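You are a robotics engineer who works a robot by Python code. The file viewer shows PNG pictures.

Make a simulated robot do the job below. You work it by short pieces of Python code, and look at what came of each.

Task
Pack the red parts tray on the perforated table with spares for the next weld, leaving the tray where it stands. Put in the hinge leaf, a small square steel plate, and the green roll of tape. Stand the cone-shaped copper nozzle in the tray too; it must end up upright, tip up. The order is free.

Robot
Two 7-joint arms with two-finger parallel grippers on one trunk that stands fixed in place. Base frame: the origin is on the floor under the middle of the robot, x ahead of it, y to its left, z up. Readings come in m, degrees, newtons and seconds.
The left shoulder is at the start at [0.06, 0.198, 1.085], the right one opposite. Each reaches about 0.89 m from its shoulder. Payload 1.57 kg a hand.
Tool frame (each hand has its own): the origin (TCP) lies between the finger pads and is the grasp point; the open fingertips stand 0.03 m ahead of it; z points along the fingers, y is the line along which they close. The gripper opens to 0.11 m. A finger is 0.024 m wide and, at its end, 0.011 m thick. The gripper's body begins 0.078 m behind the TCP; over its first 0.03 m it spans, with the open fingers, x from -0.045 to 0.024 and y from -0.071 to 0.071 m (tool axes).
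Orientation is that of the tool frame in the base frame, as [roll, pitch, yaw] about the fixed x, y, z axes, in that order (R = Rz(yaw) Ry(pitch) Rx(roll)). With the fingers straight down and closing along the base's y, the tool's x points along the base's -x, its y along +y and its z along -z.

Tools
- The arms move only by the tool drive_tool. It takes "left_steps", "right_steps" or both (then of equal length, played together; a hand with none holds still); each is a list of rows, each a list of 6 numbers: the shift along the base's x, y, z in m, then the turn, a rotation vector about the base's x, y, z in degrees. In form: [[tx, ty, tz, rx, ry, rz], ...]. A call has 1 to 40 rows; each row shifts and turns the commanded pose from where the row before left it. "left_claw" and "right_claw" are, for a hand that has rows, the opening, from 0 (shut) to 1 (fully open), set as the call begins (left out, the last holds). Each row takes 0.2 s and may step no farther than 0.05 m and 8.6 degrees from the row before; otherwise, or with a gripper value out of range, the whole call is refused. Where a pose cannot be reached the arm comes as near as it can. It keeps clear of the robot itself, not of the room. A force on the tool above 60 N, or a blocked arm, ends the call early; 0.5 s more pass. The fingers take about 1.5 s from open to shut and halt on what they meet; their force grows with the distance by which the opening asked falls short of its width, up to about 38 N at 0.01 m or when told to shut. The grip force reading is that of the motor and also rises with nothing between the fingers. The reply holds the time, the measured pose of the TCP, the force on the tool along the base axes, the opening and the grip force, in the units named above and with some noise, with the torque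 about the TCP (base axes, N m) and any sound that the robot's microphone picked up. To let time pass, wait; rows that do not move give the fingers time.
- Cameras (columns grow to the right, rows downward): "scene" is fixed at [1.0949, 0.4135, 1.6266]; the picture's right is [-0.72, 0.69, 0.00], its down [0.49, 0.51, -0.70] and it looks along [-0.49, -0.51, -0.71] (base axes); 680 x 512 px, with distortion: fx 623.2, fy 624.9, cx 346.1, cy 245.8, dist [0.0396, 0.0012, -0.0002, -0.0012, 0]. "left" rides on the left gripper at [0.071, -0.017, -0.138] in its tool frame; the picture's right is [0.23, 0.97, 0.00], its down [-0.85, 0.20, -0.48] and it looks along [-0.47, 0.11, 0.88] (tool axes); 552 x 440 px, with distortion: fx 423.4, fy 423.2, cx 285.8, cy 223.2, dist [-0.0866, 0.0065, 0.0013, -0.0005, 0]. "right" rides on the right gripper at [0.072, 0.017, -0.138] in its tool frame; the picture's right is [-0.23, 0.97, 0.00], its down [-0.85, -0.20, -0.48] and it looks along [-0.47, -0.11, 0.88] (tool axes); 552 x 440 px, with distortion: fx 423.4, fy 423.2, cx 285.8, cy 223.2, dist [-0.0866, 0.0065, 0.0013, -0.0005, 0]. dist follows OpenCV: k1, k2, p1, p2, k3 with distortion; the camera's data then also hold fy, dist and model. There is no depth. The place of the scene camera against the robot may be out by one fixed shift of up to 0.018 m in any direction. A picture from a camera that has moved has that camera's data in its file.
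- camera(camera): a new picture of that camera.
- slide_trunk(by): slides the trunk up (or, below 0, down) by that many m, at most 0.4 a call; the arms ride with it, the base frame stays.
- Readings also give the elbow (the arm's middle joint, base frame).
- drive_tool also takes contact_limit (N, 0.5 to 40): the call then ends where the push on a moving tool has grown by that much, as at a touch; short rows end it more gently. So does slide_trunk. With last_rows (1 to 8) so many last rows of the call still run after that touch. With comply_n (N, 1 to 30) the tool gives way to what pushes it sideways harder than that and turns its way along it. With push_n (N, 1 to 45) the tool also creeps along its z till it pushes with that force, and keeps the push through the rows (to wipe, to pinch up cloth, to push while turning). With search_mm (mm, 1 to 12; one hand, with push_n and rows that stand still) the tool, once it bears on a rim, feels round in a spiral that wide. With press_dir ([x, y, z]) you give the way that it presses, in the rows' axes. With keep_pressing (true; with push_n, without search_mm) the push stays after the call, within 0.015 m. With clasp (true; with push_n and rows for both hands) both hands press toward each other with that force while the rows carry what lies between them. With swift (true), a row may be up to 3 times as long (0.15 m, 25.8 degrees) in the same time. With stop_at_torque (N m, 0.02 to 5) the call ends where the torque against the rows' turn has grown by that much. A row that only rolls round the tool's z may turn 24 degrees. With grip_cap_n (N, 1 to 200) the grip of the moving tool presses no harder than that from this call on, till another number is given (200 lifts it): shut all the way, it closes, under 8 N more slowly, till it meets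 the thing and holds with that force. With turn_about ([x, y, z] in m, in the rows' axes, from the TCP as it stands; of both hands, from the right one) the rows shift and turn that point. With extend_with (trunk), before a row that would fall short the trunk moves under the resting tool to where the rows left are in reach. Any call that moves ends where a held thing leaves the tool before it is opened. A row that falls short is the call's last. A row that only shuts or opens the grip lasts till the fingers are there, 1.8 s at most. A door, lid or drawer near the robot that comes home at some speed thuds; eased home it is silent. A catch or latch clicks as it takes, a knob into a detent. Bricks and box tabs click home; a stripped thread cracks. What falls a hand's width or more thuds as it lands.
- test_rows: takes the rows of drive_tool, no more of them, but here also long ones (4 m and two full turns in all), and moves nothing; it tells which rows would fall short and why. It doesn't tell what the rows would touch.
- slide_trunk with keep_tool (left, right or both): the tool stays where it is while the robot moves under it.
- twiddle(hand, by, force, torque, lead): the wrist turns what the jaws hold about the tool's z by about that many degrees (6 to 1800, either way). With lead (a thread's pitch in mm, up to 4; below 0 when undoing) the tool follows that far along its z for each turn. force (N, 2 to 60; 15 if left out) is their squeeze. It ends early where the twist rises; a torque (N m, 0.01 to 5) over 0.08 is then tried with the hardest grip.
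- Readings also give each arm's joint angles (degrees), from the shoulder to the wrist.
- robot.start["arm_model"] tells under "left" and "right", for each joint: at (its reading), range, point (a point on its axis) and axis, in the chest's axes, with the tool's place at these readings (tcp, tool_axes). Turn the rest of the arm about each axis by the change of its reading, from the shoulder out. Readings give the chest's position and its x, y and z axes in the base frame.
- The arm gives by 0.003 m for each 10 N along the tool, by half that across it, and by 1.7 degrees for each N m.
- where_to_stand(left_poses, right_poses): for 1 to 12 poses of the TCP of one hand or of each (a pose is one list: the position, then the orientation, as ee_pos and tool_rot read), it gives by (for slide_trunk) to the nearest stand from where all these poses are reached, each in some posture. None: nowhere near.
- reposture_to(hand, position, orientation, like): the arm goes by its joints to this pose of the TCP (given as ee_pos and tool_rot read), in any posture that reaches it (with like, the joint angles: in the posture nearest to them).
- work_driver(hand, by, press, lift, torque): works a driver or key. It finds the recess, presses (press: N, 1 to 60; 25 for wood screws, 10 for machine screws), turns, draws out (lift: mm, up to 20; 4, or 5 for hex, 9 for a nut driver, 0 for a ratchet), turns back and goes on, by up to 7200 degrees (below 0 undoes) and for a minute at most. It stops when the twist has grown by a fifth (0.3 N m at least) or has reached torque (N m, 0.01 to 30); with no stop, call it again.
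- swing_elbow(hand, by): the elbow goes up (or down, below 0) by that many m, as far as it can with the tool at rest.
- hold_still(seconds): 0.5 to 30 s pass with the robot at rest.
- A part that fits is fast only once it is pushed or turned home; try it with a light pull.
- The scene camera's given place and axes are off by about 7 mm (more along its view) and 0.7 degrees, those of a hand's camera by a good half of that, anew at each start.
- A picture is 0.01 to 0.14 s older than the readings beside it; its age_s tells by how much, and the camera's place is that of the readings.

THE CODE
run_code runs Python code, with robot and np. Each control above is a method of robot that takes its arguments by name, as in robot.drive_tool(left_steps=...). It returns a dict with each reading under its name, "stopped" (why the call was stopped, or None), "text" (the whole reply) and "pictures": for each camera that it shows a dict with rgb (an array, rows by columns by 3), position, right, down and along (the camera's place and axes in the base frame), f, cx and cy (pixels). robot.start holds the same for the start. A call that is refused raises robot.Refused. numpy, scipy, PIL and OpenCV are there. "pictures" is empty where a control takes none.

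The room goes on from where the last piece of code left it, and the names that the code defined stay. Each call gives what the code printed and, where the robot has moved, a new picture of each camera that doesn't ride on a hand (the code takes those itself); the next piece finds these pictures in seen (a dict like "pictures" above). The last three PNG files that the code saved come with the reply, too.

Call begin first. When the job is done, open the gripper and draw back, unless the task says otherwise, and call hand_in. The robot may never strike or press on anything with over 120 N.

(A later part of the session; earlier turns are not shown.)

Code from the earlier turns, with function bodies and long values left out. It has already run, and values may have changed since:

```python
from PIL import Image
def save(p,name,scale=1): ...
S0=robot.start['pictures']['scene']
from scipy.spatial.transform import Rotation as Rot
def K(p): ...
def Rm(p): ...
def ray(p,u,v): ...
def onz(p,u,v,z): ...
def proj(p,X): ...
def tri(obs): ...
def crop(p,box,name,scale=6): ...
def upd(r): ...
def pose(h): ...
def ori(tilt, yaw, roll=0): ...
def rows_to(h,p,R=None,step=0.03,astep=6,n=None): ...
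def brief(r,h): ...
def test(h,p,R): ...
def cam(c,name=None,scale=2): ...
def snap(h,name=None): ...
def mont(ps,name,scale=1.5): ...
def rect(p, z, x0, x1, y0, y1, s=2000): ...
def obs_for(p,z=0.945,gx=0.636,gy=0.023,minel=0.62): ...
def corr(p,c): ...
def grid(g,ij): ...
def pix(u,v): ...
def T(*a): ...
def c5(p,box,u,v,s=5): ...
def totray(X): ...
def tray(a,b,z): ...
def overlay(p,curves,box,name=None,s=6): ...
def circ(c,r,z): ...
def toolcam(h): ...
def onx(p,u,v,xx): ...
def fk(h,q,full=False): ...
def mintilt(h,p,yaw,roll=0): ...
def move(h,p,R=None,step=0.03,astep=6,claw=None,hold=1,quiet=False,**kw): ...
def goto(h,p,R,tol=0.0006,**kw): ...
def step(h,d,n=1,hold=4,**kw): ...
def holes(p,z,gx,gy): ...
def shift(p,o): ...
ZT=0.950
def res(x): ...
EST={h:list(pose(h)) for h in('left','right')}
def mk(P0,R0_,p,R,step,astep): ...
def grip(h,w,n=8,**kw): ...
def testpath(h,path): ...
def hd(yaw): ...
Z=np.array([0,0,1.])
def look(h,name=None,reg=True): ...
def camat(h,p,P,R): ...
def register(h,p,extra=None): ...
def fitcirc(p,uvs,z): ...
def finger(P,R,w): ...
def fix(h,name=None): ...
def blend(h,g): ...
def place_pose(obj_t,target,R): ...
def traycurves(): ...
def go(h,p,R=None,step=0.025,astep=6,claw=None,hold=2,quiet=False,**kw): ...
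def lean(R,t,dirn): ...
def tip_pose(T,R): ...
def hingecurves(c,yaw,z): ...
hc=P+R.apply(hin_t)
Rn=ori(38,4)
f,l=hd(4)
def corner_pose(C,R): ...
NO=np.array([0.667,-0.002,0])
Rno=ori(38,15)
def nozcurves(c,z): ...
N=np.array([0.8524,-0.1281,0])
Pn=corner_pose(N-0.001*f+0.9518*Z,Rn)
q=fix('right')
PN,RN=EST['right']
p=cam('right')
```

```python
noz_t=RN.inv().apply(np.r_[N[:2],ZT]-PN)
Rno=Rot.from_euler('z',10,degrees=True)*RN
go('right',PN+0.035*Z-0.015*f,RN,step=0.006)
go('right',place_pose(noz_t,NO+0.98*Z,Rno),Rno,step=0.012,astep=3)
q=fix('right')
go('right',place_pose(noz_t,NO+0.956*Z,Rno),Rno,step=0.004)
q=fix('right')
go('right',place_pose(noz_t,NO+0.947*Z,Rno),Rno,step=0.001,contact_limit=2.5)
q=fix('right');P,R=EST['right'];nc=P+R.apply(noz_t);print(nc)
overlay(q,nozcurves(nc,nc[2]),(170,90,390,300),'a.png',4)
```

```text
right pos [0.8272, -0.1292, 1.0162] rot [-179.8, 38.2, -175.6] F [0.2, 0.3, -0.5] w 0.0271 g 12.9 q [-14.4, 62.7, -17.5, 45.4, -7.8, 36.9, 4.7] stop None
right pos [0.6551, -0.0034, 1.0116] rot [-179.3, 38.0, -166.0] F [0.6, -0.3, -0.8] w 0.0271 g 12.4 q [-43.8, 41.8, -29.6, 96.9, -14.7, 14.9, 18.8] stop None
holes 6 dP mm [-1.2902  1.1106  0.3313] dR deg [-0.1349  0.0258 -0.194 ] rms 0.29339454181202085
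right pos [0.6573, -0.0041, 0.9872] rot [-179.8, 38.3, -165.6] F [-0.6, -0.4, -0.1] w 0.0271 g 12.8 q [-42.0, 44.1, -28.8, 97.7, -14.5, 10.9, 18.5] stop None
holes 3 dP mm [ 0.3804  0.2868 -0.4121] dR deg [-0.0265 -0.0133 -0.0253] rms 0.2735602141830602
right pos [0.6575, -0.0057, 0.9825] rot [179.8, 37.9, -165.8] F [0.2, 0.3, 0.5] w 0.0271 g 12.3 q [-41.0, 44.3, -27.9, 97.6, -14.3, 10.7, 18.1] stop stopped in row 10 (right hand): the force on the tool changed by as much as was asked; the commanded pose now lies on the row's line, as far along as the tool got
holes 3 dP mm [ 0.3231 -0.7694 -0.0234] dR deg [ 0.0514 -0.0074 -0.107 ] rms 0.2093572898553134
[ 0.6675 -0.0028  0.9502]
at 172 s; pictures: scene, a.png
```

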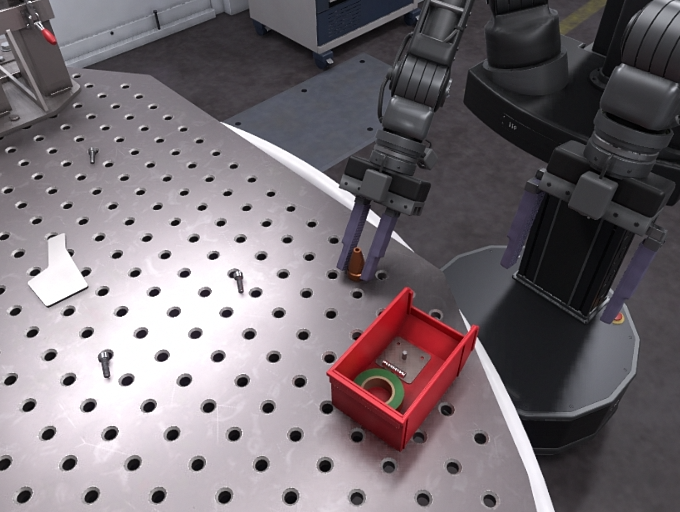

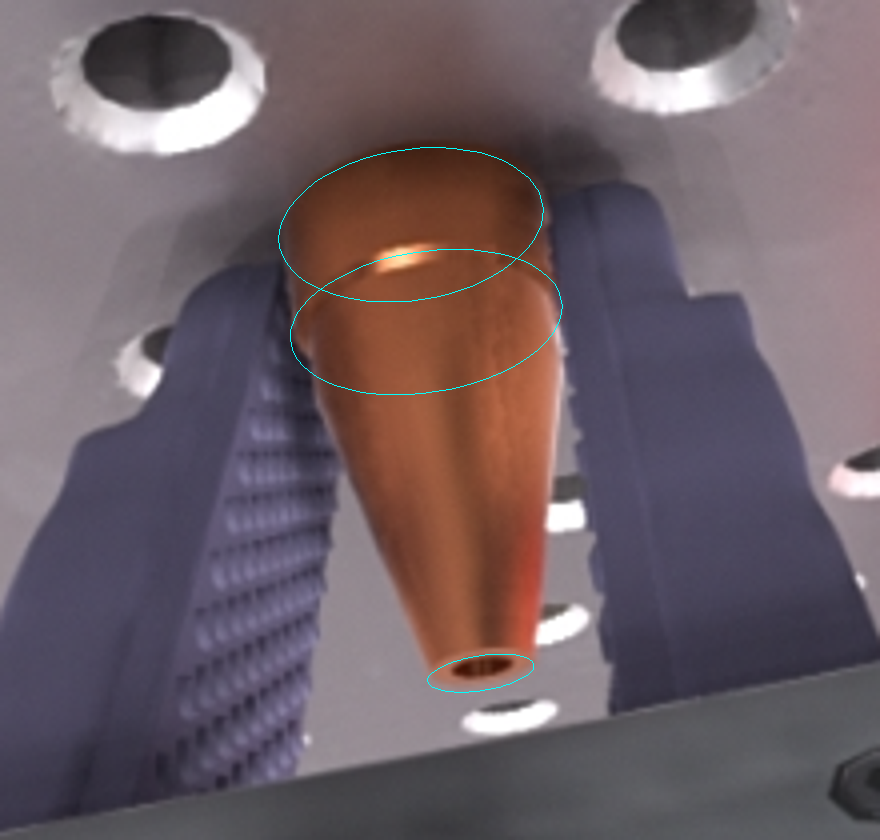

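```python
grip('right',0.034,n=5)
grip('right',0.05,n=4)
P,R=EST['right'];tz=R.apply([0,0,1])
go('right',P-0.05*tz+0.02*Z,R,step=0.008)
q=fix('right');qn=q
overlay(q,nozcurves(nc,ZT),(170,40,390,330),'a.png',3)
go('right',[0.61,-0.04,1.09],ori(30,10),step=0.02)
go('right',[0.60,-0.28,1.09],ori(22,0),step=0.03)
for a in(-0.098,-0.09):
  for tl in(4,5,6,7,8):
    Rr=lean(ori(0,98.5),tl,8.5)
    print(a,tl,end=' ')
    testpath('left',[(tip_pose(tray(-0.2,0.0,1.0),Rr),Rr),(tip_pose(tray(-0.135,0.0,0.998),Rr),Rr),(tip_pose(tray(a,0.0277,0.97),Rr),Rr),(tip_pose(tray(a,0.0277,0.955),Rr),Rr)])
```

```text
right pos [0.6578, -0.0058, 0.9826] rot [179.8, 37.9, -166.0] F [0.5, 0.9, -0.3] w 0.0341 g 0.1 q [-40.9, 44.4, -27.9, 97.5, -14.3, 10.8, 18.1] stop None
right pos [0.6575, -0.0053, 0.9827] rot [179.8, 37.8, -165.9] F [-0.2, 0.2, 0.2] w 0.05 g 0.1 q [-41.0, 44.4, -27.9, 97.5, -14.3, 10.9, 18.1] stop None
right pos [0.6273, -0.0119, 1.0415] rot [179.8, 37.8, -165.9] F [0.6, 0.1, -0.1] w 0.05 g 0.0 q [-47.8, 34.5, -31.8, 103.0, -15.9, 16.3, 18.9] stop None
holes 8 dP mm [-0.5726  0.4763 -0.0503] dR deg [0.0305 0.1001 0.1062] rms 0.13845625960321478
right pos [0.6104, -0.0402, 1.0904] rot [179.8, 30.4, -170.0] F [0.1, 0.3, 0.2] w 0.05 g 0.1 q [-48.0, 28.8, -31.5, 97.7, -14.6, 34.3, 17.8] stop None
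right pos [0.602, -0.2802, 1.0901] rot [179.5, 22.3, 179.9] F [0.3, -0.3, 0.3] w 0.05 g 0.0 q [-25.5, 18.8, -33.6, 95.0, -8.4, 44.9, -3.7] stop None
-0.098 4 8 left hand would fall short: row 7, 8 (row 7: joint 6 at its end (1 is at the shoulder); short by 0.037 m and 1.0 degrees; no clear posture reaches the last pose from here; it does with the tool turned by [2.0, -15.0, 0.0] degrees about the base axes; with extend_with the robot looks for a place from which the rows are in reach)
-0.098 5 8 left hand would fall short: row 7, 8 (row 7: joint 6 at its end (1 is at the shoulder); short by 0.019 m and 0.0 degrees; no clear posture reaches the last pose from here; it does with the tool turned by [2.0, -15.0, 0.0] degrees about the base axes; with extend_with the robot looks for a place from which the rows are in reach)
-0.098 6 8 every row is in reach
-0.098 7 8 every row is in reach
-0.098 8 8 every row is in reach
-0.09 4 8 left hand would fall short: row 7, 8 (row 7: joint 6 at its end (1 is at the shoulder); short by 0.047 m and 0.0 degrees; no clear posture reaches the last pose from here; it does with the tool turned by [2.0, -15.0, 0.0] degrees about the base axes; with extend_with the robot looks for a place from which the rows are in reach)
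-0.09 5 8 left hand would fall short: row 7, 8 (row 7: joint 6 at its end (1 is at the shoulder); short by 0.031 m and 1.0 degrees; no clear posture reaches the last pose from here; it does with the tool turned by [2.0, -15.0, 0.0] degrees about the base axes; with extend_with the robot looks for a place from which the rows are in reach)
-0.09 6 8 left hand would fall short: row 7, 8 (row 7: joint 6 at its end (1 is at the shoulder); short by 0.02 m and 0.0 degrees; no clear posture reaches the last pose from here; it does with the tool turned by [2.0, -15.0, 0.0] degrees about the base axes; with extend_with the robot looks for a place from which the rows are in reach)
-0.09 7 8 left hand would fall short: row 7 (row 7: joint 6 at its end (1 is at the shoulder); short by 0.008 m and 0.0 degrees; another posture of the arm reaches the last pose; with extend_with the robot looks for a place from which the rows are in reach)
-0.09 8 8 every row is in reach
at 181 s; pictures: scene, a.png
```

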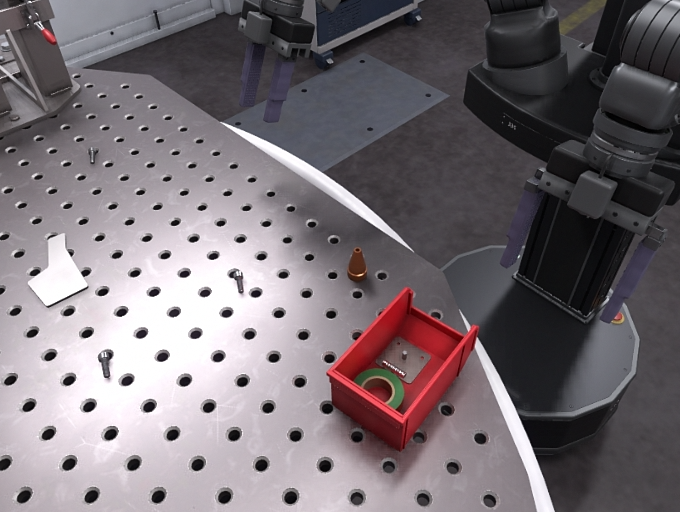

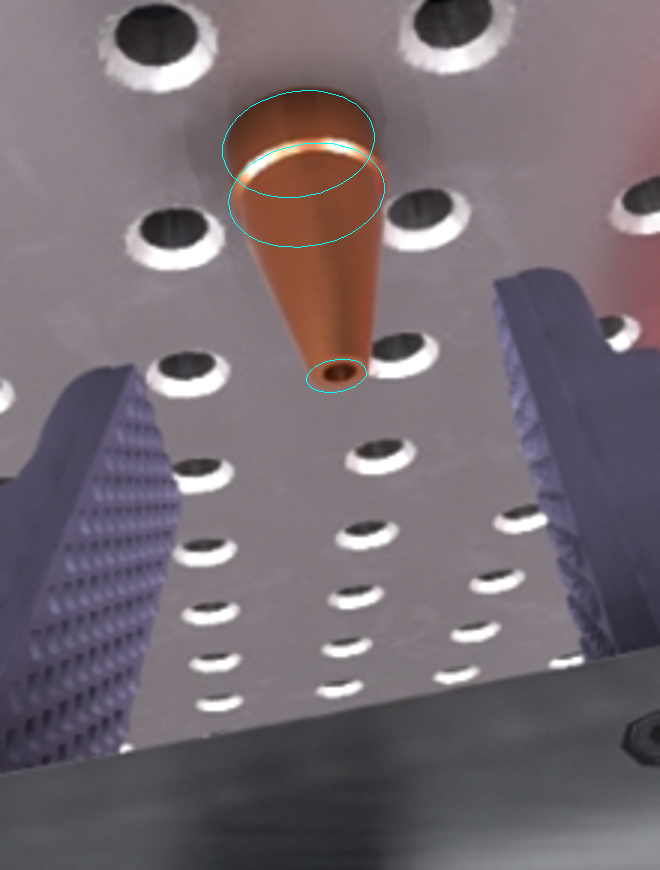

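```python
NC=np.array([0.667,-0.0024,0]);Rl=ori(5,-18);f,l=hd(-18)
Pl=tip_pose(NC+0.954*Z,Rl)
nt=Rl.inv().apply(NC+ZT*Z-Pl)
Rt7=lean(ori(5,98.5),7,8.5);Rt0=ori(5,98.5);Rt9=lean(ori(5,98.5),9,8.5)
testpath('left',[(np.array([0.60,0.02,1.07]),ori(10,-18)),(Pl-0.04*f+0.04*Z,Rl),(Pl+0.01*Z,Rl),(Pl,Rl),(Pl+0.012*Z,Rl),(place_pose(nt,[0.61,0.0,1.0],Rl),Rl),(place_pose(nt,[0.60,0.02,1.0],Rt7),Rt7),(place_pose(nt,tray(-0.225,0,1.0),Rt7),Rt7),(place_pose(nt,tray(-0.115,0.005,0.998),Rt9),Rt9),(place_pose(nt,tray(-0.102,0.0277,0.97),Rt7),Rt7),(place_pose(nt,tray(-0.102,0.0277,0.95),Rt7),Rt7),(place_pose(nt,tray(-0.102,0.0277,1.005),Rt7),Rt7)])
go('left',[0.60,0.02,1.08],ori(10,-18),claw=0.046/0.11)
go('left',Pl-0.04*f+0.04*Z,Rl,step=0.015)
q=fix('left')
go('left',Pl-0.008*f+0.018*Z,Rl,step=0.008)
q=fix('left')
overlay(q,nozcurves(NC,ZT)+finger(*EST['left'],0.046),(150,60,430,310),'a.png',4)
```

```text
21 left hand would fall short: row 21 (row 21: joint 6 at its end (1 is at the shoulder); short by 0.028 m and 0.0 degrees; no clear posture reaches the last pose from here; it does with the tool turned by [2.0, -15.0, -1.0] degrees about the base axes; with extend_with the robot looks for a place from which the rows are in reach)
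left pos [0.6016, 0.0212, 1.0804] rot [179.8, 9.8, 161.9] F [-1.0, -0.3, 0.0] w 0.0464 g 0.0 q [-35.8, 40.3, -19.1, 74.2, -8.0, 64.4, 4.8] stop None
left pos [0.6273, 0.0099, 1.023] rot [-180.0, 5.0, 161.9] F [-0.5, -0.2, -0.1] w 0.0464 g 0.0 q [-30.7, 52.8, -17.4, 61.9, -5.6, 68.4, 3.0] stop None
holes 6 dP mm [1.0614 0.1622 0.2814] dR deg [-0.0147  0.0855 -0.1512] rms 0.23980324907861028
left pos [0.6577, 0.0011, 1.0022] rot [-180.0, 4.9, 161.9] F [-1.1, -0.5, -1.0] w 0.0464 g 0.0 q [-27.7, 61.9, -16.4, 48.9, -4.7, 71.9, 2.1] stop None
holes 5 dP mm [ 0.44   -0.3748 -0.1161] dR deg [ 0.0535  0.0027 -0.1348] rms 0.07177715975452045
at 188 s; pictures: scene, a.png
```

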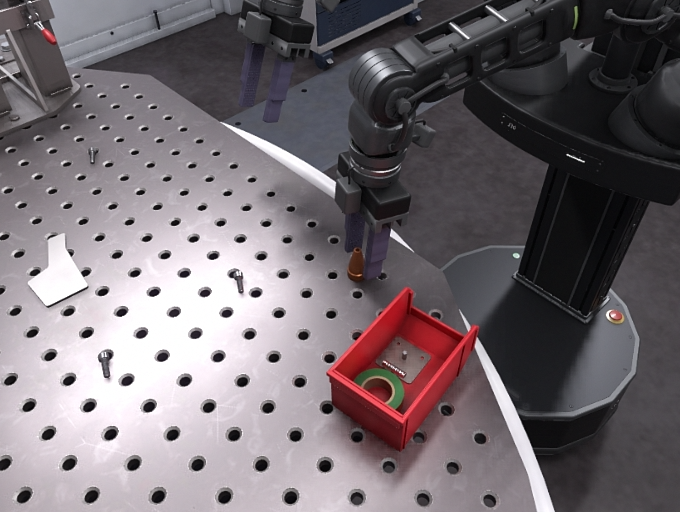

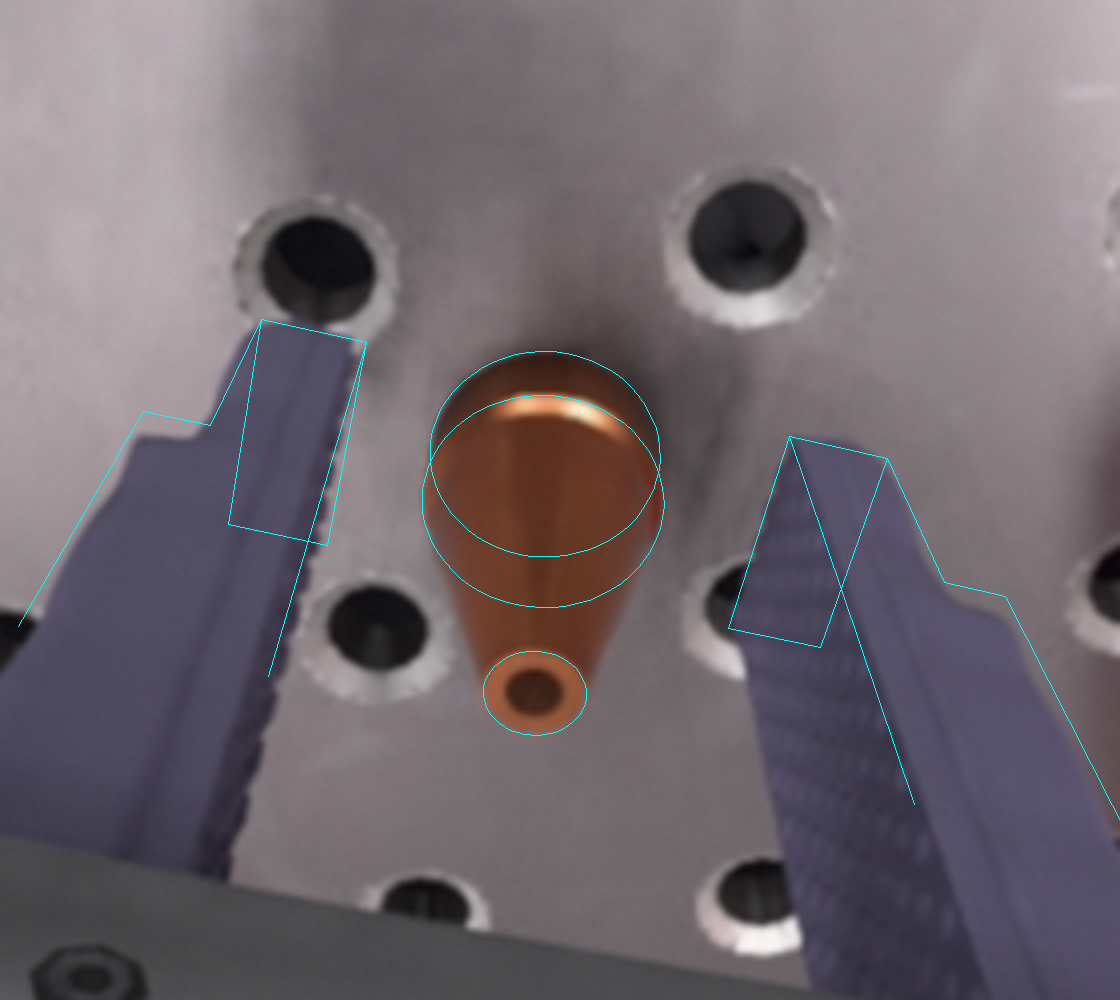

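```python
go('left',Pl+0.005*Z,Rl,step=0.004)
q=fix('left')
go('left',Pl,Rl,step=0.0015,contact_limit=3)
q=fix('left');print(EST['left'][0]-Pl)
grip('left',0.033,n=4)
grip('left',0,n=8,grip_cap_n=15)
q=fix('left');PN,RN=EST['left'];print(PN-Pl)
overlay(q,nozcurves(NC,ZT),(170,100,410,310),'a.png',4)
go('left',PN+0.012*Z-0.004*f,RN,step=0.003,hold=4)
p=cam('left')
overlay(camat('left',p,PN,RN),nozcurves(NC,ZT),(170,100,410,310),'b.png',4)
```

```text
left pos [0.6657, -0.0027, 0.9878] rot [-180.0, 4.9, 161.9] F [0.3, 0.1, -0.5] w 0.0464 g 0.1 q [-26.8, 64.5, -16.2, 46.2, -4.6, 71.9, 2.0] stop None
holes 4 dP mm [-0.413   0.2415 -0.3141] dR deg [-0.0122  0.0046 -0.2105] rms 0.24225296943664149
left pos [0.6648, -0.0031, 0.9836] rot [-179.9, 4.7, 162.4] F [-1.4, -0.4, -0.6] w 0.0464 g 0.0 q [-26.6, 65.1, -16.3, 45.7, -4.5, 71.7, 2.5] stop None
holes 3 dP mm [ 0.5031 -0.2005  0.3393] dR deg [-0.101  -0.0062  0.0974] rms 0.22708617157028707
[ 0.0005 -0.0004  0.0003]
left pos [0.6638, -0.0016, 0.9846] rot [-179.8, 4.9, 162.4] F [0.6, 0.3, 0.5] w 0.0331 g 0.0 q [-26.7, 64.7, -16.2, 46.4, -4.5, 71.4, 2.5] stop None
left pos [0.6645, -0.0022, 0.9835] rot [-179.9, 4.7, 162.5] F [0.5, 0.2, 0.7] w 0.027 g 13.7 q [-26.6, 65.0, -16.2, 45.9, -4.5, 71.8, 2.5] stop None
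holes 3 dP mm [-0.7266  0.3184  0.0504] dR deg [-0.0142  0.0644  0.1311] rms 0.1718052932331624
[-0.0002 -0.      0.0004]
left pos [0.6597, -0.0007, 0.9955] rot [-179.9, 4.6, 162.3] F [-0.1, 0.1, -1.0] w 0.027 g 13.2 q [-27.2, 63.1, -16.3, 47.4, -4.6, 72.2, 2.6] stop None
at 197 s; pictures: scene, a.png, b.png
```

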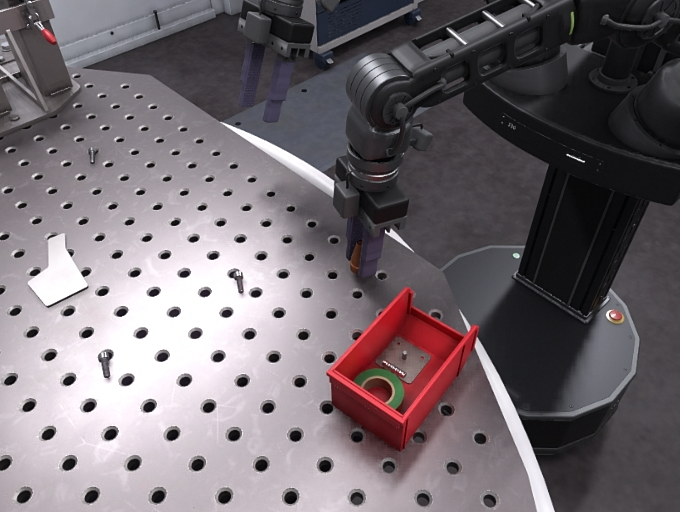

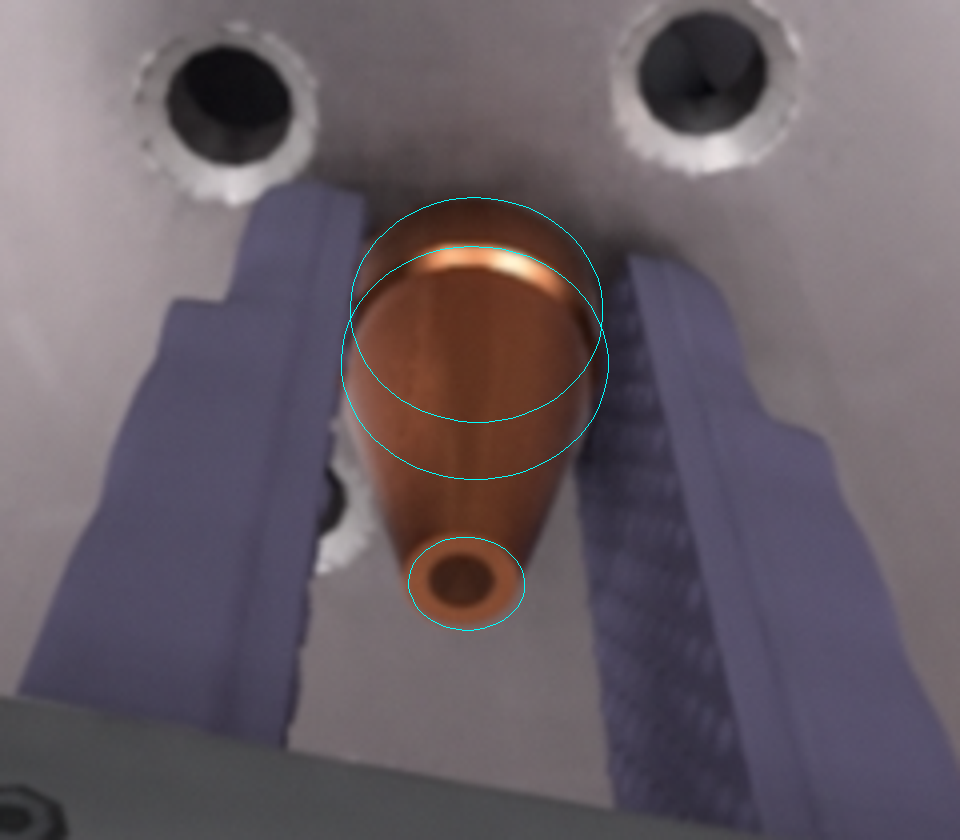

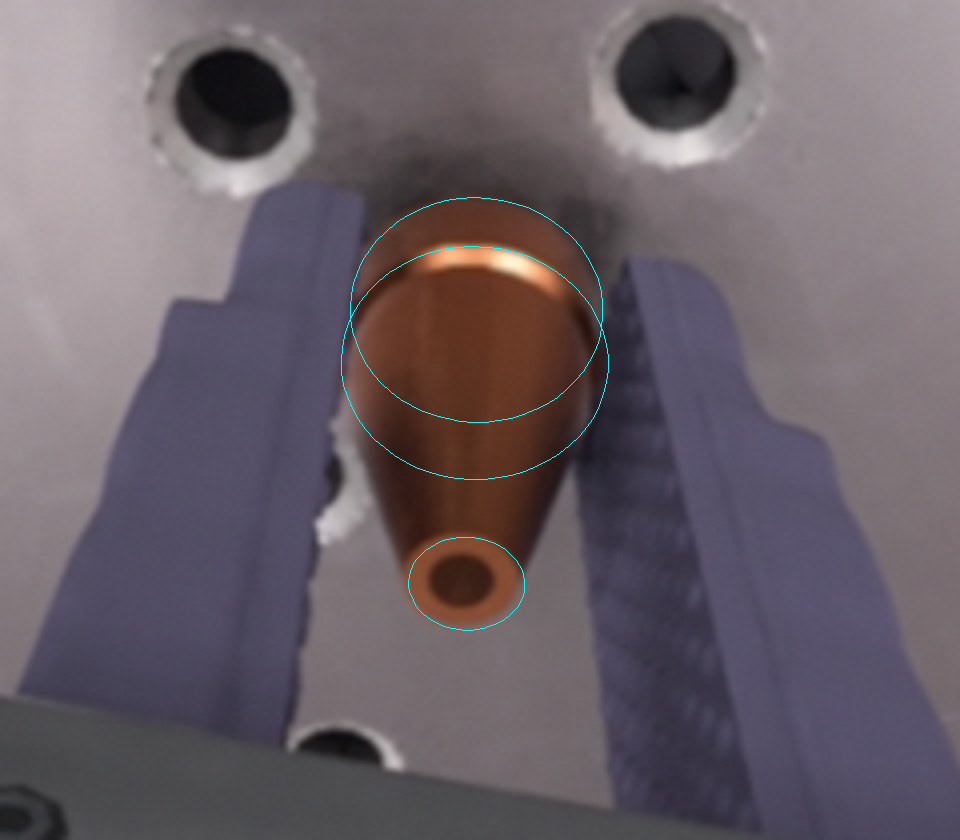

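```python
nt=RN.inv().apply(NC+ZT*Z-PN)
yawN=np.degrees(np.arctan2(*RN.apply([0,1,0])[[1,0]]))-90;print(yawN)
Rb=Rot.from_euler('z',98.5-yawN,degrees=True)*RN
def RL(t): return lean(Rb,t,8.5)
path=[(place_pose(nt,[0.625,0.0,0.98],RN),RN),(place_pose(nt,[0.625,0.0,0.98],Rb),Rb),(place_pose(nt,[0.64,0.02,1.04],RL(12)),RL(12)),(place_pose(nt,tray(-0.125,0.0,1.04),RL(14)),RL(14)),(place_pose(nt,tray(-0.108,0.015,0.995),RL(10)),RL(10)),(place_pose(nt,tray(-0.102,0.0275,0.968),RL(7.5)),RL(7.5)),(place_pose(nt,tray(-0.102,0.0275,0.952),RL(6.5)),RL(6.5))]
testpath('left',path)
for p_,R_ in path[:4]:
    r=go('left',p_,R_,step=0.012,astep=5)
    assert not r['stopped']
q=fix('left');P,R=EST['left'];nc=P+R.apply(nt);print(totray(nc))
overlay(q,traycurves(),(0,0,552,330),'a.png',2)
```

```text
-17.7322276598845
13 left hand would fall short: row 7 (row 7: joint 6 at its end (1 is at the shoulder); short by 0.002 m and 3.0 degrees; another posture of the arm reaches the last pose; with extend_with the robot looks for a place from which the rows are in reach)
left pos [0.6227, 0.0007, 1.0134] rot [-179.9, 4.7, 162.4] F [0.5, -0.6, -0.2] w 0.027 g 13.3 q [-31.4, 53.3, -17.0, 63.0, -5.8, 67.2, 4.8] stop None
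  !! estimate off by [0.11   0.448  1.3531] [ 0.283  -0.2249 -1.5351]
left pos [0.6256, -0.0023, 1.0156] rot [-179.6, 5.2, -83.0] F [0.0, -0.7, -0.5] w 0.027 g 13.0 q [-33.6, 63.2, -23.4, 47.5, -2.7, 80.8, 118.5] stop None
left pos [0.6334, 0.0157, 1.0738] rot [-168.2, 4.7, -80.2] F [0.6, -0.1, -0.1] w 0.027 g 13.1 q [-40.6, 51.7, -28.0, 60.8, -7.5, 70.6, 122.3] stop None
left pos [0.6968, 0.1535, 1.074] rot [-165.8, 4.4, -80.0] F [-1.1, -0.1, -0.6] w 0.027 g 12.9 q [-25.7, 51.8, -28.4, 52.7, -6.5, 69.2, 108.0] stop None
holes 3 dP mm [-1.1643  0.4524 -0.1942] dR deg [0.0132 0.0796 0.2129] rms 0.0687665427159418
[-0.1261  0.0009  1.0399]
at 209 s; pictures: scene, a.png
```

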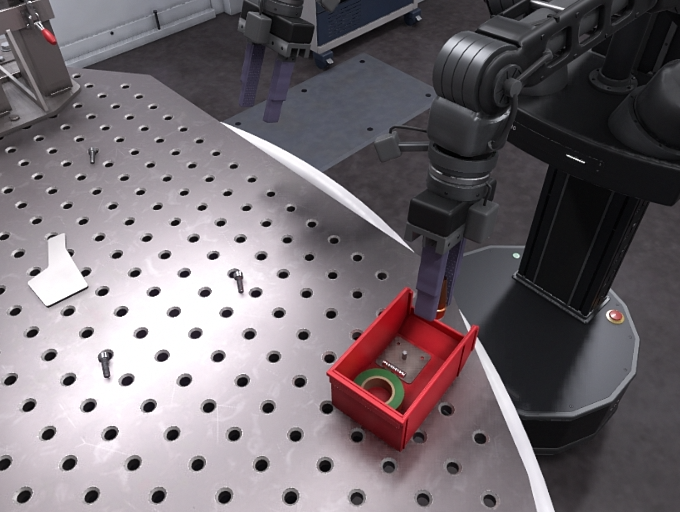

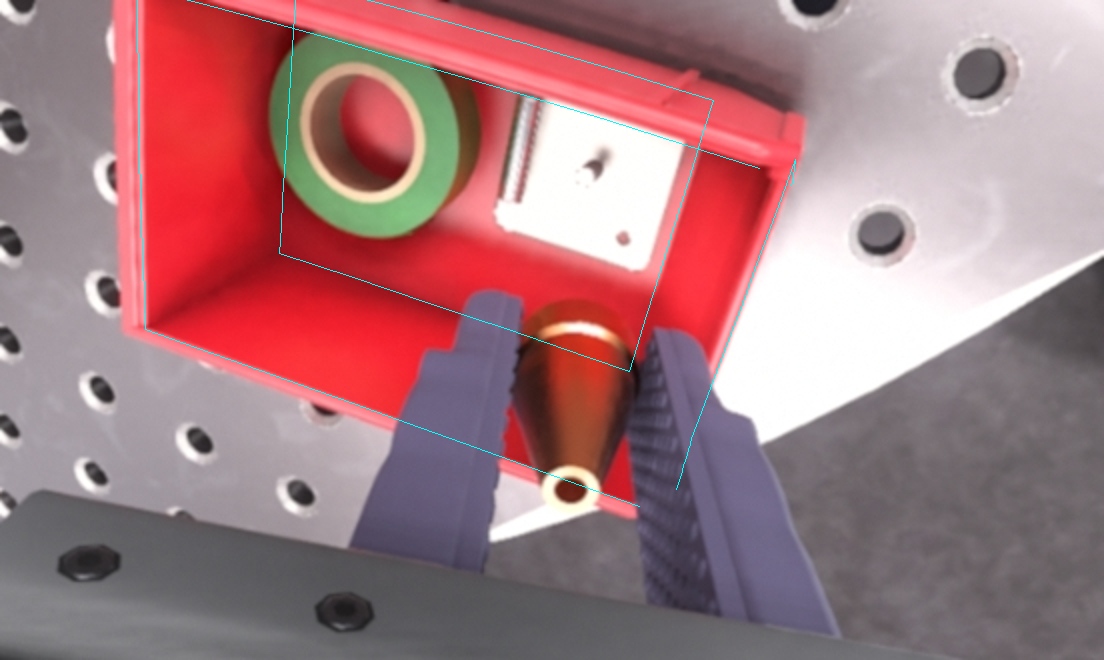

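```python
def ok(h,path):
    P,R=EST[h];rows=[]
    for p,RR in path:
        rows+=mk(P,R,p,RR,0.02,5);P,R=np.array(p,float),RR
    t=robot.test_rows(**{h+'_steps':rows})['text'];print(t);return t.startswith('every')
path2=[(place_pose(nt,tray(-0.108,0.015,0.995),RL(10)),RL(10)),(place_pose(nt,tray(-0.102,0.0265,0.967),RL(7.5)),RL(7.5)),(place_pose(nt,tray(-0.102,0.0275,0.952),RL(6.5)),RL(6.5))]
assert ok('left',path2)
r=go('left',*path2[0],step=0.005,astep=1,contact_limit=3);assert not r['stopped']
q=fix('left')
r=go('left',*path2[1],step=0.003,astep=1,contact_limit=3)
q=fix('left');P,R=EST['left'];nc=P+R.apply(nt);print(totray(nc))
overlay(q,traycurves()+hingecurves(hc,8.5,0.954)+[circ(nc,0.014,0.9525)],(0,0,552,330),'a.png',2)
```

```text
every row is in reach
left pos [0.7144, 0.1693, 1.0296] rot [-169.6, 4.6, -80.8] F [0.4, 0.9, -0.4] w 0.027 g 12.7 q [-18.4, 61.2, -26.4, 40.0, -4.1, 74.3, 104.4] stop None
holes 1 dP mm [-0.4574  0.3647  0.2178] dR deg [ 0.0121  0.0324 -0.0284] rms 0.01436162089687798
left pos [0.7215, 0.1791, 1.0007] rot [-172.1, 4.7, -80.9] F [0.1, -0.1, 0.2] w 0.027 g 13.9 q [-14.3, 66.8, -25.5, 32.4, -3.1, 77.3, 102.9] stop None
holes 1 dP mm [ 0.6171 -0.345  -0.3191] dR deg [-0.0002 -0.0345  0.0369] rms 0.010872175245033588
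[-0.1012  0.0258  0.9667]
at 215 s; pictures: scene, a.png
```

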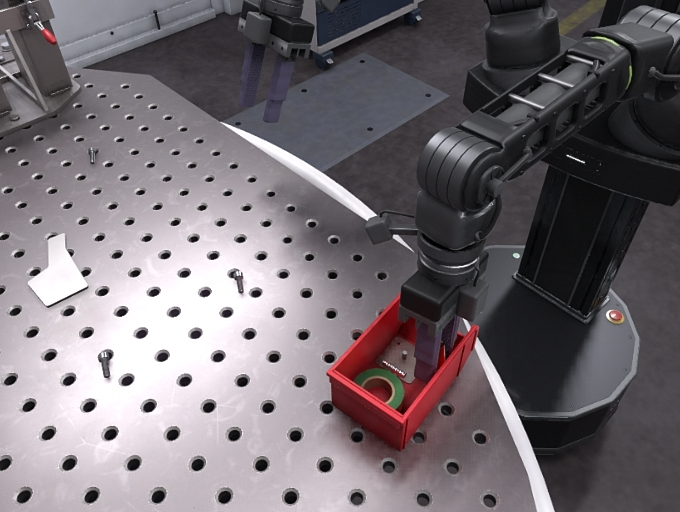

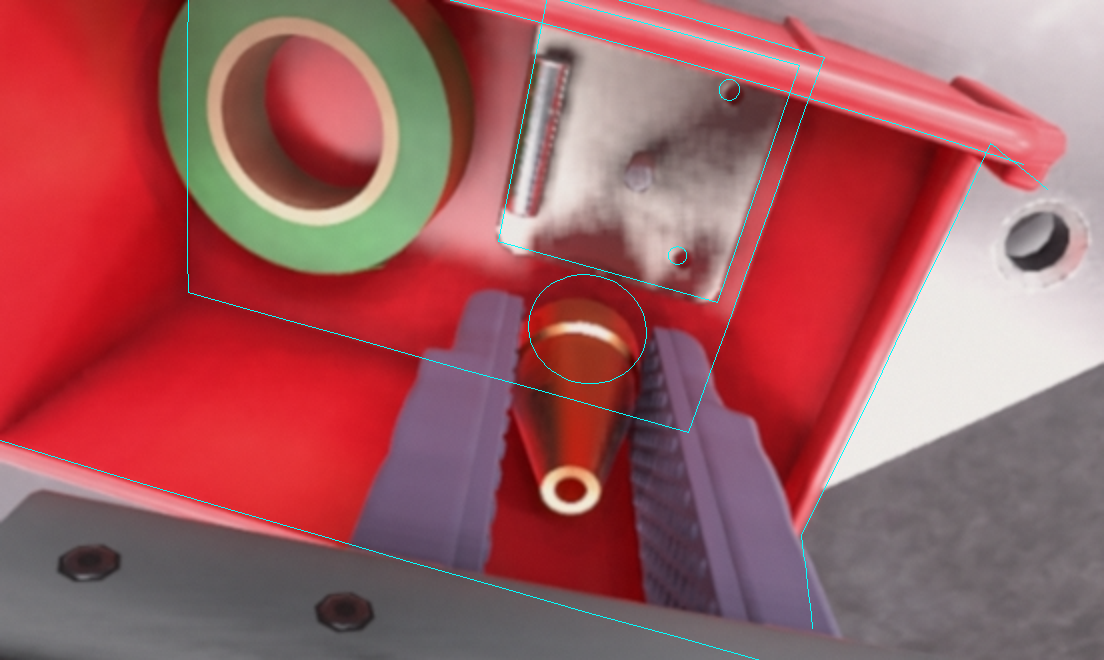

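```python
p3=(place_pose(nt,tray(-0.102,0.028,0.9585),RL(6.3)),RL(6.3))
assert ok('left',[p3])
r=go('left',*p3,step=0.002,astep=0.5,contact_limit=2.5)
q=fix('left');P,R=EST['left'];nc=P+R.apply(nt);print(totray(nc))
overlay(q,traycurves()+hingecurves(hc,8.5,0.954)+[circ(nc,0.014,0.9525)],(170,60,440,300),'a.png',4)
```

```text
every row is in reach
left pos [0.7198, 0.1828, 0.9929] rot [-173.3, 4.6, -81.2] F [0.3, 0.6, -0.7] w 0.027 g 12.9 q [-12.8, 69.1, -25.1, 28.6, -2.6, 79.7, 102.2] stop None
no holes
[-0.102   0.028   0.9585]
at 217 s; pictures: scene, a.png
```

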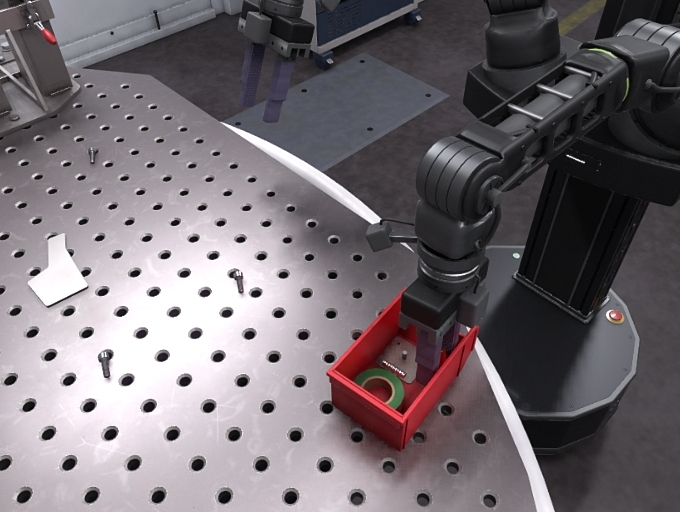

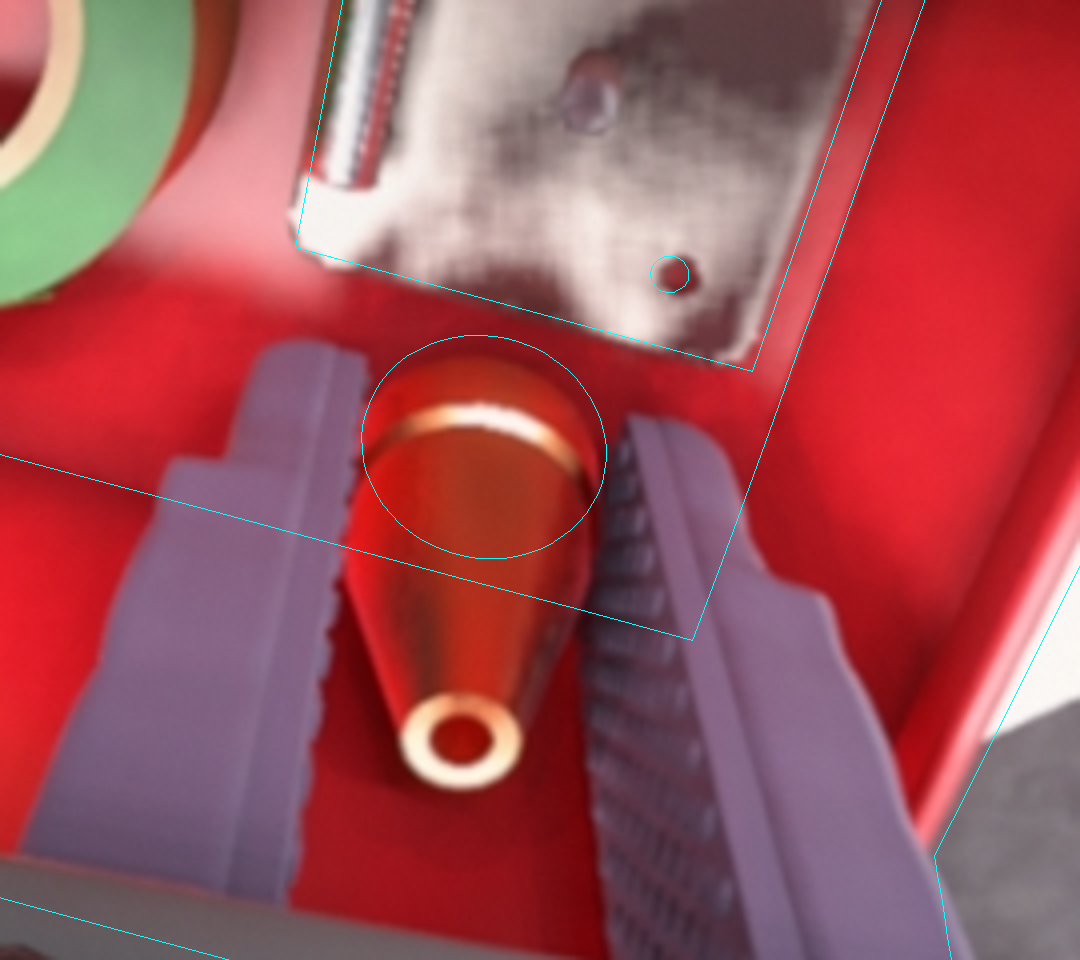

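```python
r=go('left',place_pose(nt,tray(-0.102,0.028,0.950),RL(6.3)),RL(6.3),step=0.0008,contact_limit=2.2)
P,R=EST['left'];nc=P+R.apply(nt);print(totray(nc))
q=fix('left');overlay(q,[circ(nc,0.014,0.9525)],(170,60,440,300),'a.png',3)
if r['stopped'] and abs(nc[2]-0.954)<0.0018:
    grip('left',0.031,n=6)
    grip('left',0.036,n=6)
    q=fix('left');overlay(q,nozcurves(nc,0.9525),(170,60,440,300),'b.png',4)
```

```text
left pos [0.7194, 0.183, 0.9881] rot [-173.3, 4.6, -81.2] F [0.1, -0.6, 0.4] w 0.027 g 12.9 q [-12.7, 69.1, -25.1, 29.4, -2.6, 78.8, 102.3] stop stopped in row 10 (left hand): the force on the tool changed by as much as was asked; the commanded pose now lies on the row's line, as far along as the tool got
[-0.102   0.028   0.9541]
no holes
left pos [0.7209, 0.1811, 0.9897] rot [-173.3, 4.6, -81.2] F [-0.1, -0.7, 0.3] w 0.0306 g 0.1 q [-12.5, 69.7, -25.0, 28.2, -2.6, 79.5, 102.2] stop None
left pos [0.7203, 0.183, 0.9882] rot [-173.4, 4.7, -81.1] F [-1.0, -0.1, 0.5] w 0.0358 g 0.0 q [-12.5, 69.7, -25.0, 28.2, -2.6, 79.5, 102.2] stop None
no holes
at 223 s; pictures: scene, a.png, b.png
```

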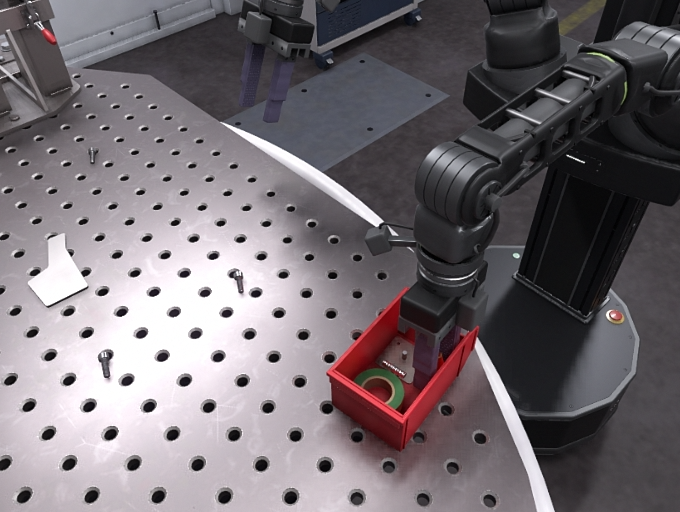

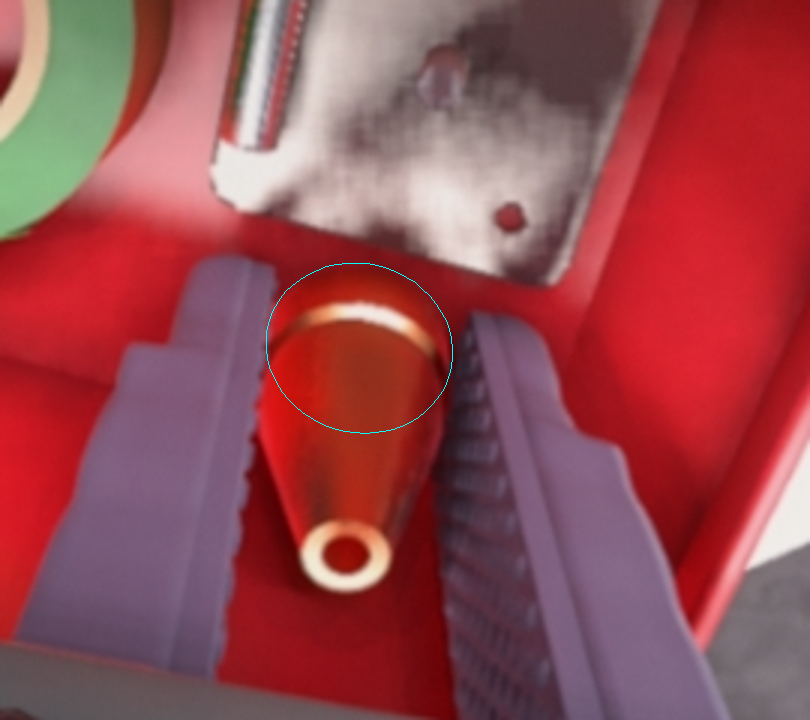

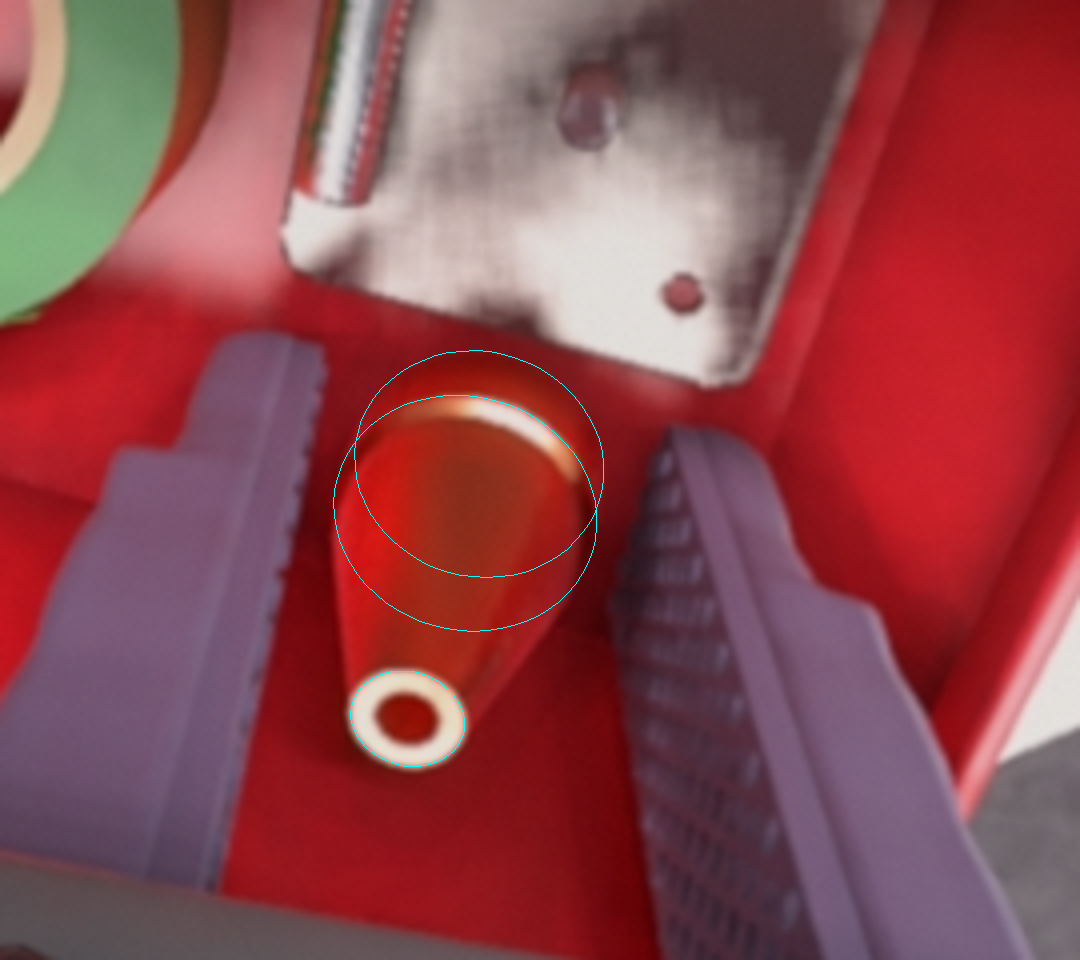

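```python
path=[(tip_pose(tray(-0.102,0.027,0.975),RL(8.5)),RL(8.5)),(tip_pose(tray(-0.102,0.024,1.012),RL(12.5)),RL(12.5)),(tip_pose(tray(-0.112,0.018,1.042),RL(15)),RL(15))]
assert ok('left',path)
for p_,R_ in path:
    r=go('left',p_,R_,step=0.004,astep=0.6,contact_limit=3);assert not r['stopped']
q=fix('left');qa=q;overlay(q,nozcurves(nc,0.9525)+traycurves(),(0,0,552,330),'a.png',2)
```

```text
every row is in reach
left pos [0.718, 0.1817, 1.0054] rot [-171.6, 4.7, -81.0] F [-0.2, -0.4, 0.7] w 0.0358 g 0.1 q [-14.9, 65.3, -25.7, 34.9, -3.3, 76.0, 102.8] stop None
left pos [0.7184, 0.1789, 1.0427] rot [-167.3, 4.7, -80.7] F [0.2, -1.4, 0.6] w 0.0358 g 0.1 q [-19.1, 58.5, -27.0, 43.1, -4.8, 71.5, 104.1] stop None
left pos [0.7087, 0.1708, 1.071] rot [-165.1, 4.8, -80.4] F [0.1, 0.0, 0.1] w 0.0358 g 0.0 q [-23.1, 53.2, -28.2, 49.5, -6.3, 69.3, 105.7] stop None
holes 6 dP mm [-0.138  -0.4419 -0.1995] dR deg [-0.0715  0.0932 -0.11  ] rms 0.12757673390532853
at 229 s; pictures: scene, a.png
```

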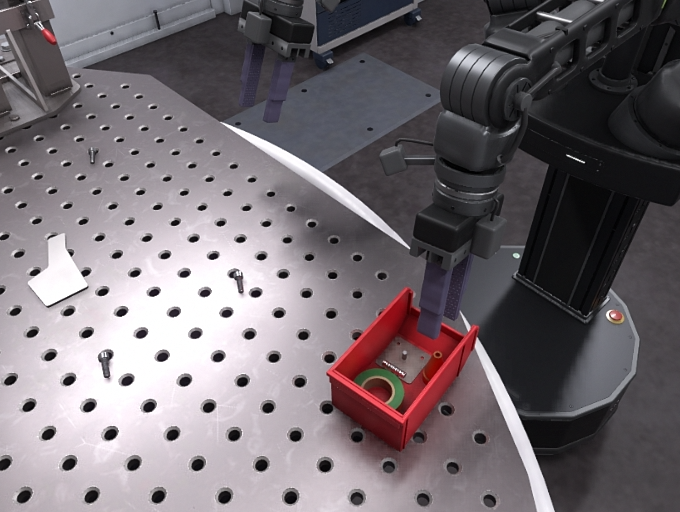

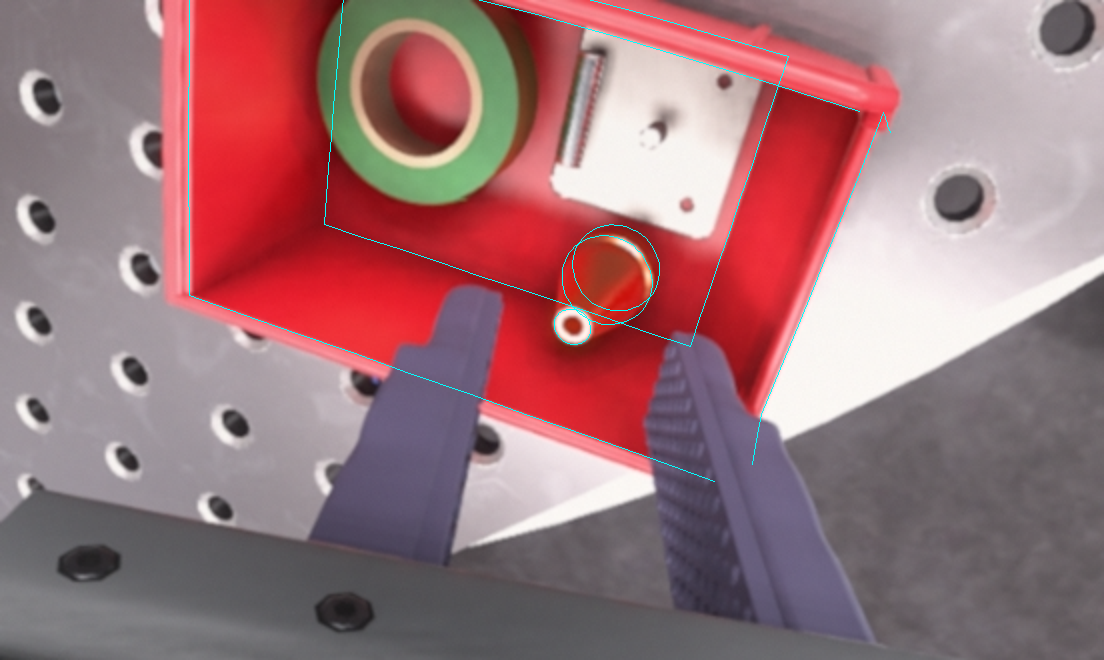

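```python
path=[(np.array([0.64,0.17,1.13]),RL(18)),(np.array([0.63,0.15,1.12]),ori(20,8))]
assert ok('left',path)
for p_,R_ in path: go('left',p_,R_,step=0.015,astep=6)
grip('left',0.11,n=8)
q=fix('left');overlay(q,nozcurves(nc,0.9525)+traycurves(),(150,0,450,320),'a.png',3)
go('left',[0.53,0.23,1.15],ori(15,0))
go('right',[0.53,-0.25,1.15],ori(15,0),claw=1.0)
r=upd(robot.hold_still(seconds=4));print(r['text'])
S1=cam('scene')
Image.fromarray(np.hstack([S0['rgb'],S1['rgb']])).save('b.png')
crop(S1,(300,270,500,470),'c.png',5)
```

```text
every row is in reach
left pos [0.6414, 0.1701, 1.1299] rot [-161.7, 4.5, -80.3] F [-0.3, -0.6, 0.0] w 0.0358 g 0.1 q [-35.7, 34.6, -32.7, 73.7, -12.8, 62.9, 110.5] stop None
left pos [0.6318, 0.1493, 1.122] rot [-179.9, 19.8, -172.1] F [-1.5, 0.0, 0.7] w 0.0358 g 0.0 q [-25.3, 28.4, -14.6, 80.8, -22.2, 58.3, 27.4] stop None
left pos [0.6319, 0.1504, 1.1208] rot [-179.7, 19.9, -171.9] F [-0.3, 0.0, 0.0] w 0.1098 g 0.0 q [-25.2, 28.3, -14.5, 81.0, -22.1, 58.1, 27.3] stop None
holes 13 dP mm [0.2738 0.0397 1.0112] dR deg [-0.2871  0.1252 -0.029 ] rms 0.14103551159751265
left pos [0.5315, 0.2295, 1.1506] rot [179.8, 15.3, -179.8] F [0.2, 0.4, -0.1] w 0.1098 g 0.2 q [-21.7, 7.9, -14.8, 97.7, -22.0, 62.9, 12.8] stop None
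right pos [0.531, -0.2494, 1.1519] rot [179.4, 15.3, 179.7] F [1.0, 0.8, -0.2] w 0.1101 g 0.1 q [-35.2, 8.2, -33.1, 97.2, -17.3, 61.9, 6.7] stop None
time: 245.0
left_ee_pos: [0.5314, 0.2292, 1.1507]
left_tool_rot: [179.7, 15.2, -179.8]
left_contact_force: [0.7, -0.1, 0.1]
left_mean force: [0.07, 0.0, -0.02]
left_ft_torque: [-0.04, 0.05, -0.03]
left_gripper_width: 0.1098
left_grasp_force: 0.1
left_joint angles: [-21.7, 8.0, -14.8, 97.6, -22.0, 63.0, 12.9]
left_elbow: [0.1321, 0.2818, 1.4246]
right_ee_pos: [0.531, -0.2495, 1.1518]
right_tool_rot: [179.4, 15.3, 179.7]
right_contact_force: [1.0, -0.5, -0.6]
right_mean force: [0.0, 0.05, 0.04]
right_ft_torque: [0.01, 0.01, -0.04]
right_gripper_width: 0.1101
right_grasp_force: 0.1
right_joint angles: [-35.2, 8.2, -33.1, 97.2, -17.3, 61.9, 6.6]
right_elbow: [0.1324, -0.2779, 1.4257]
trunk travel left (down, up): [-0.583, 0.007]
chest position: [0.002, 0.0007, 1.1345]
chest axes: [[1.0, 0.0, -0.0014], [0.0, 1.0, 0.0], [0.0014, 0.0, 1.0]]
at 245 s; pictures: scene, a.png, b.png, c.png
```

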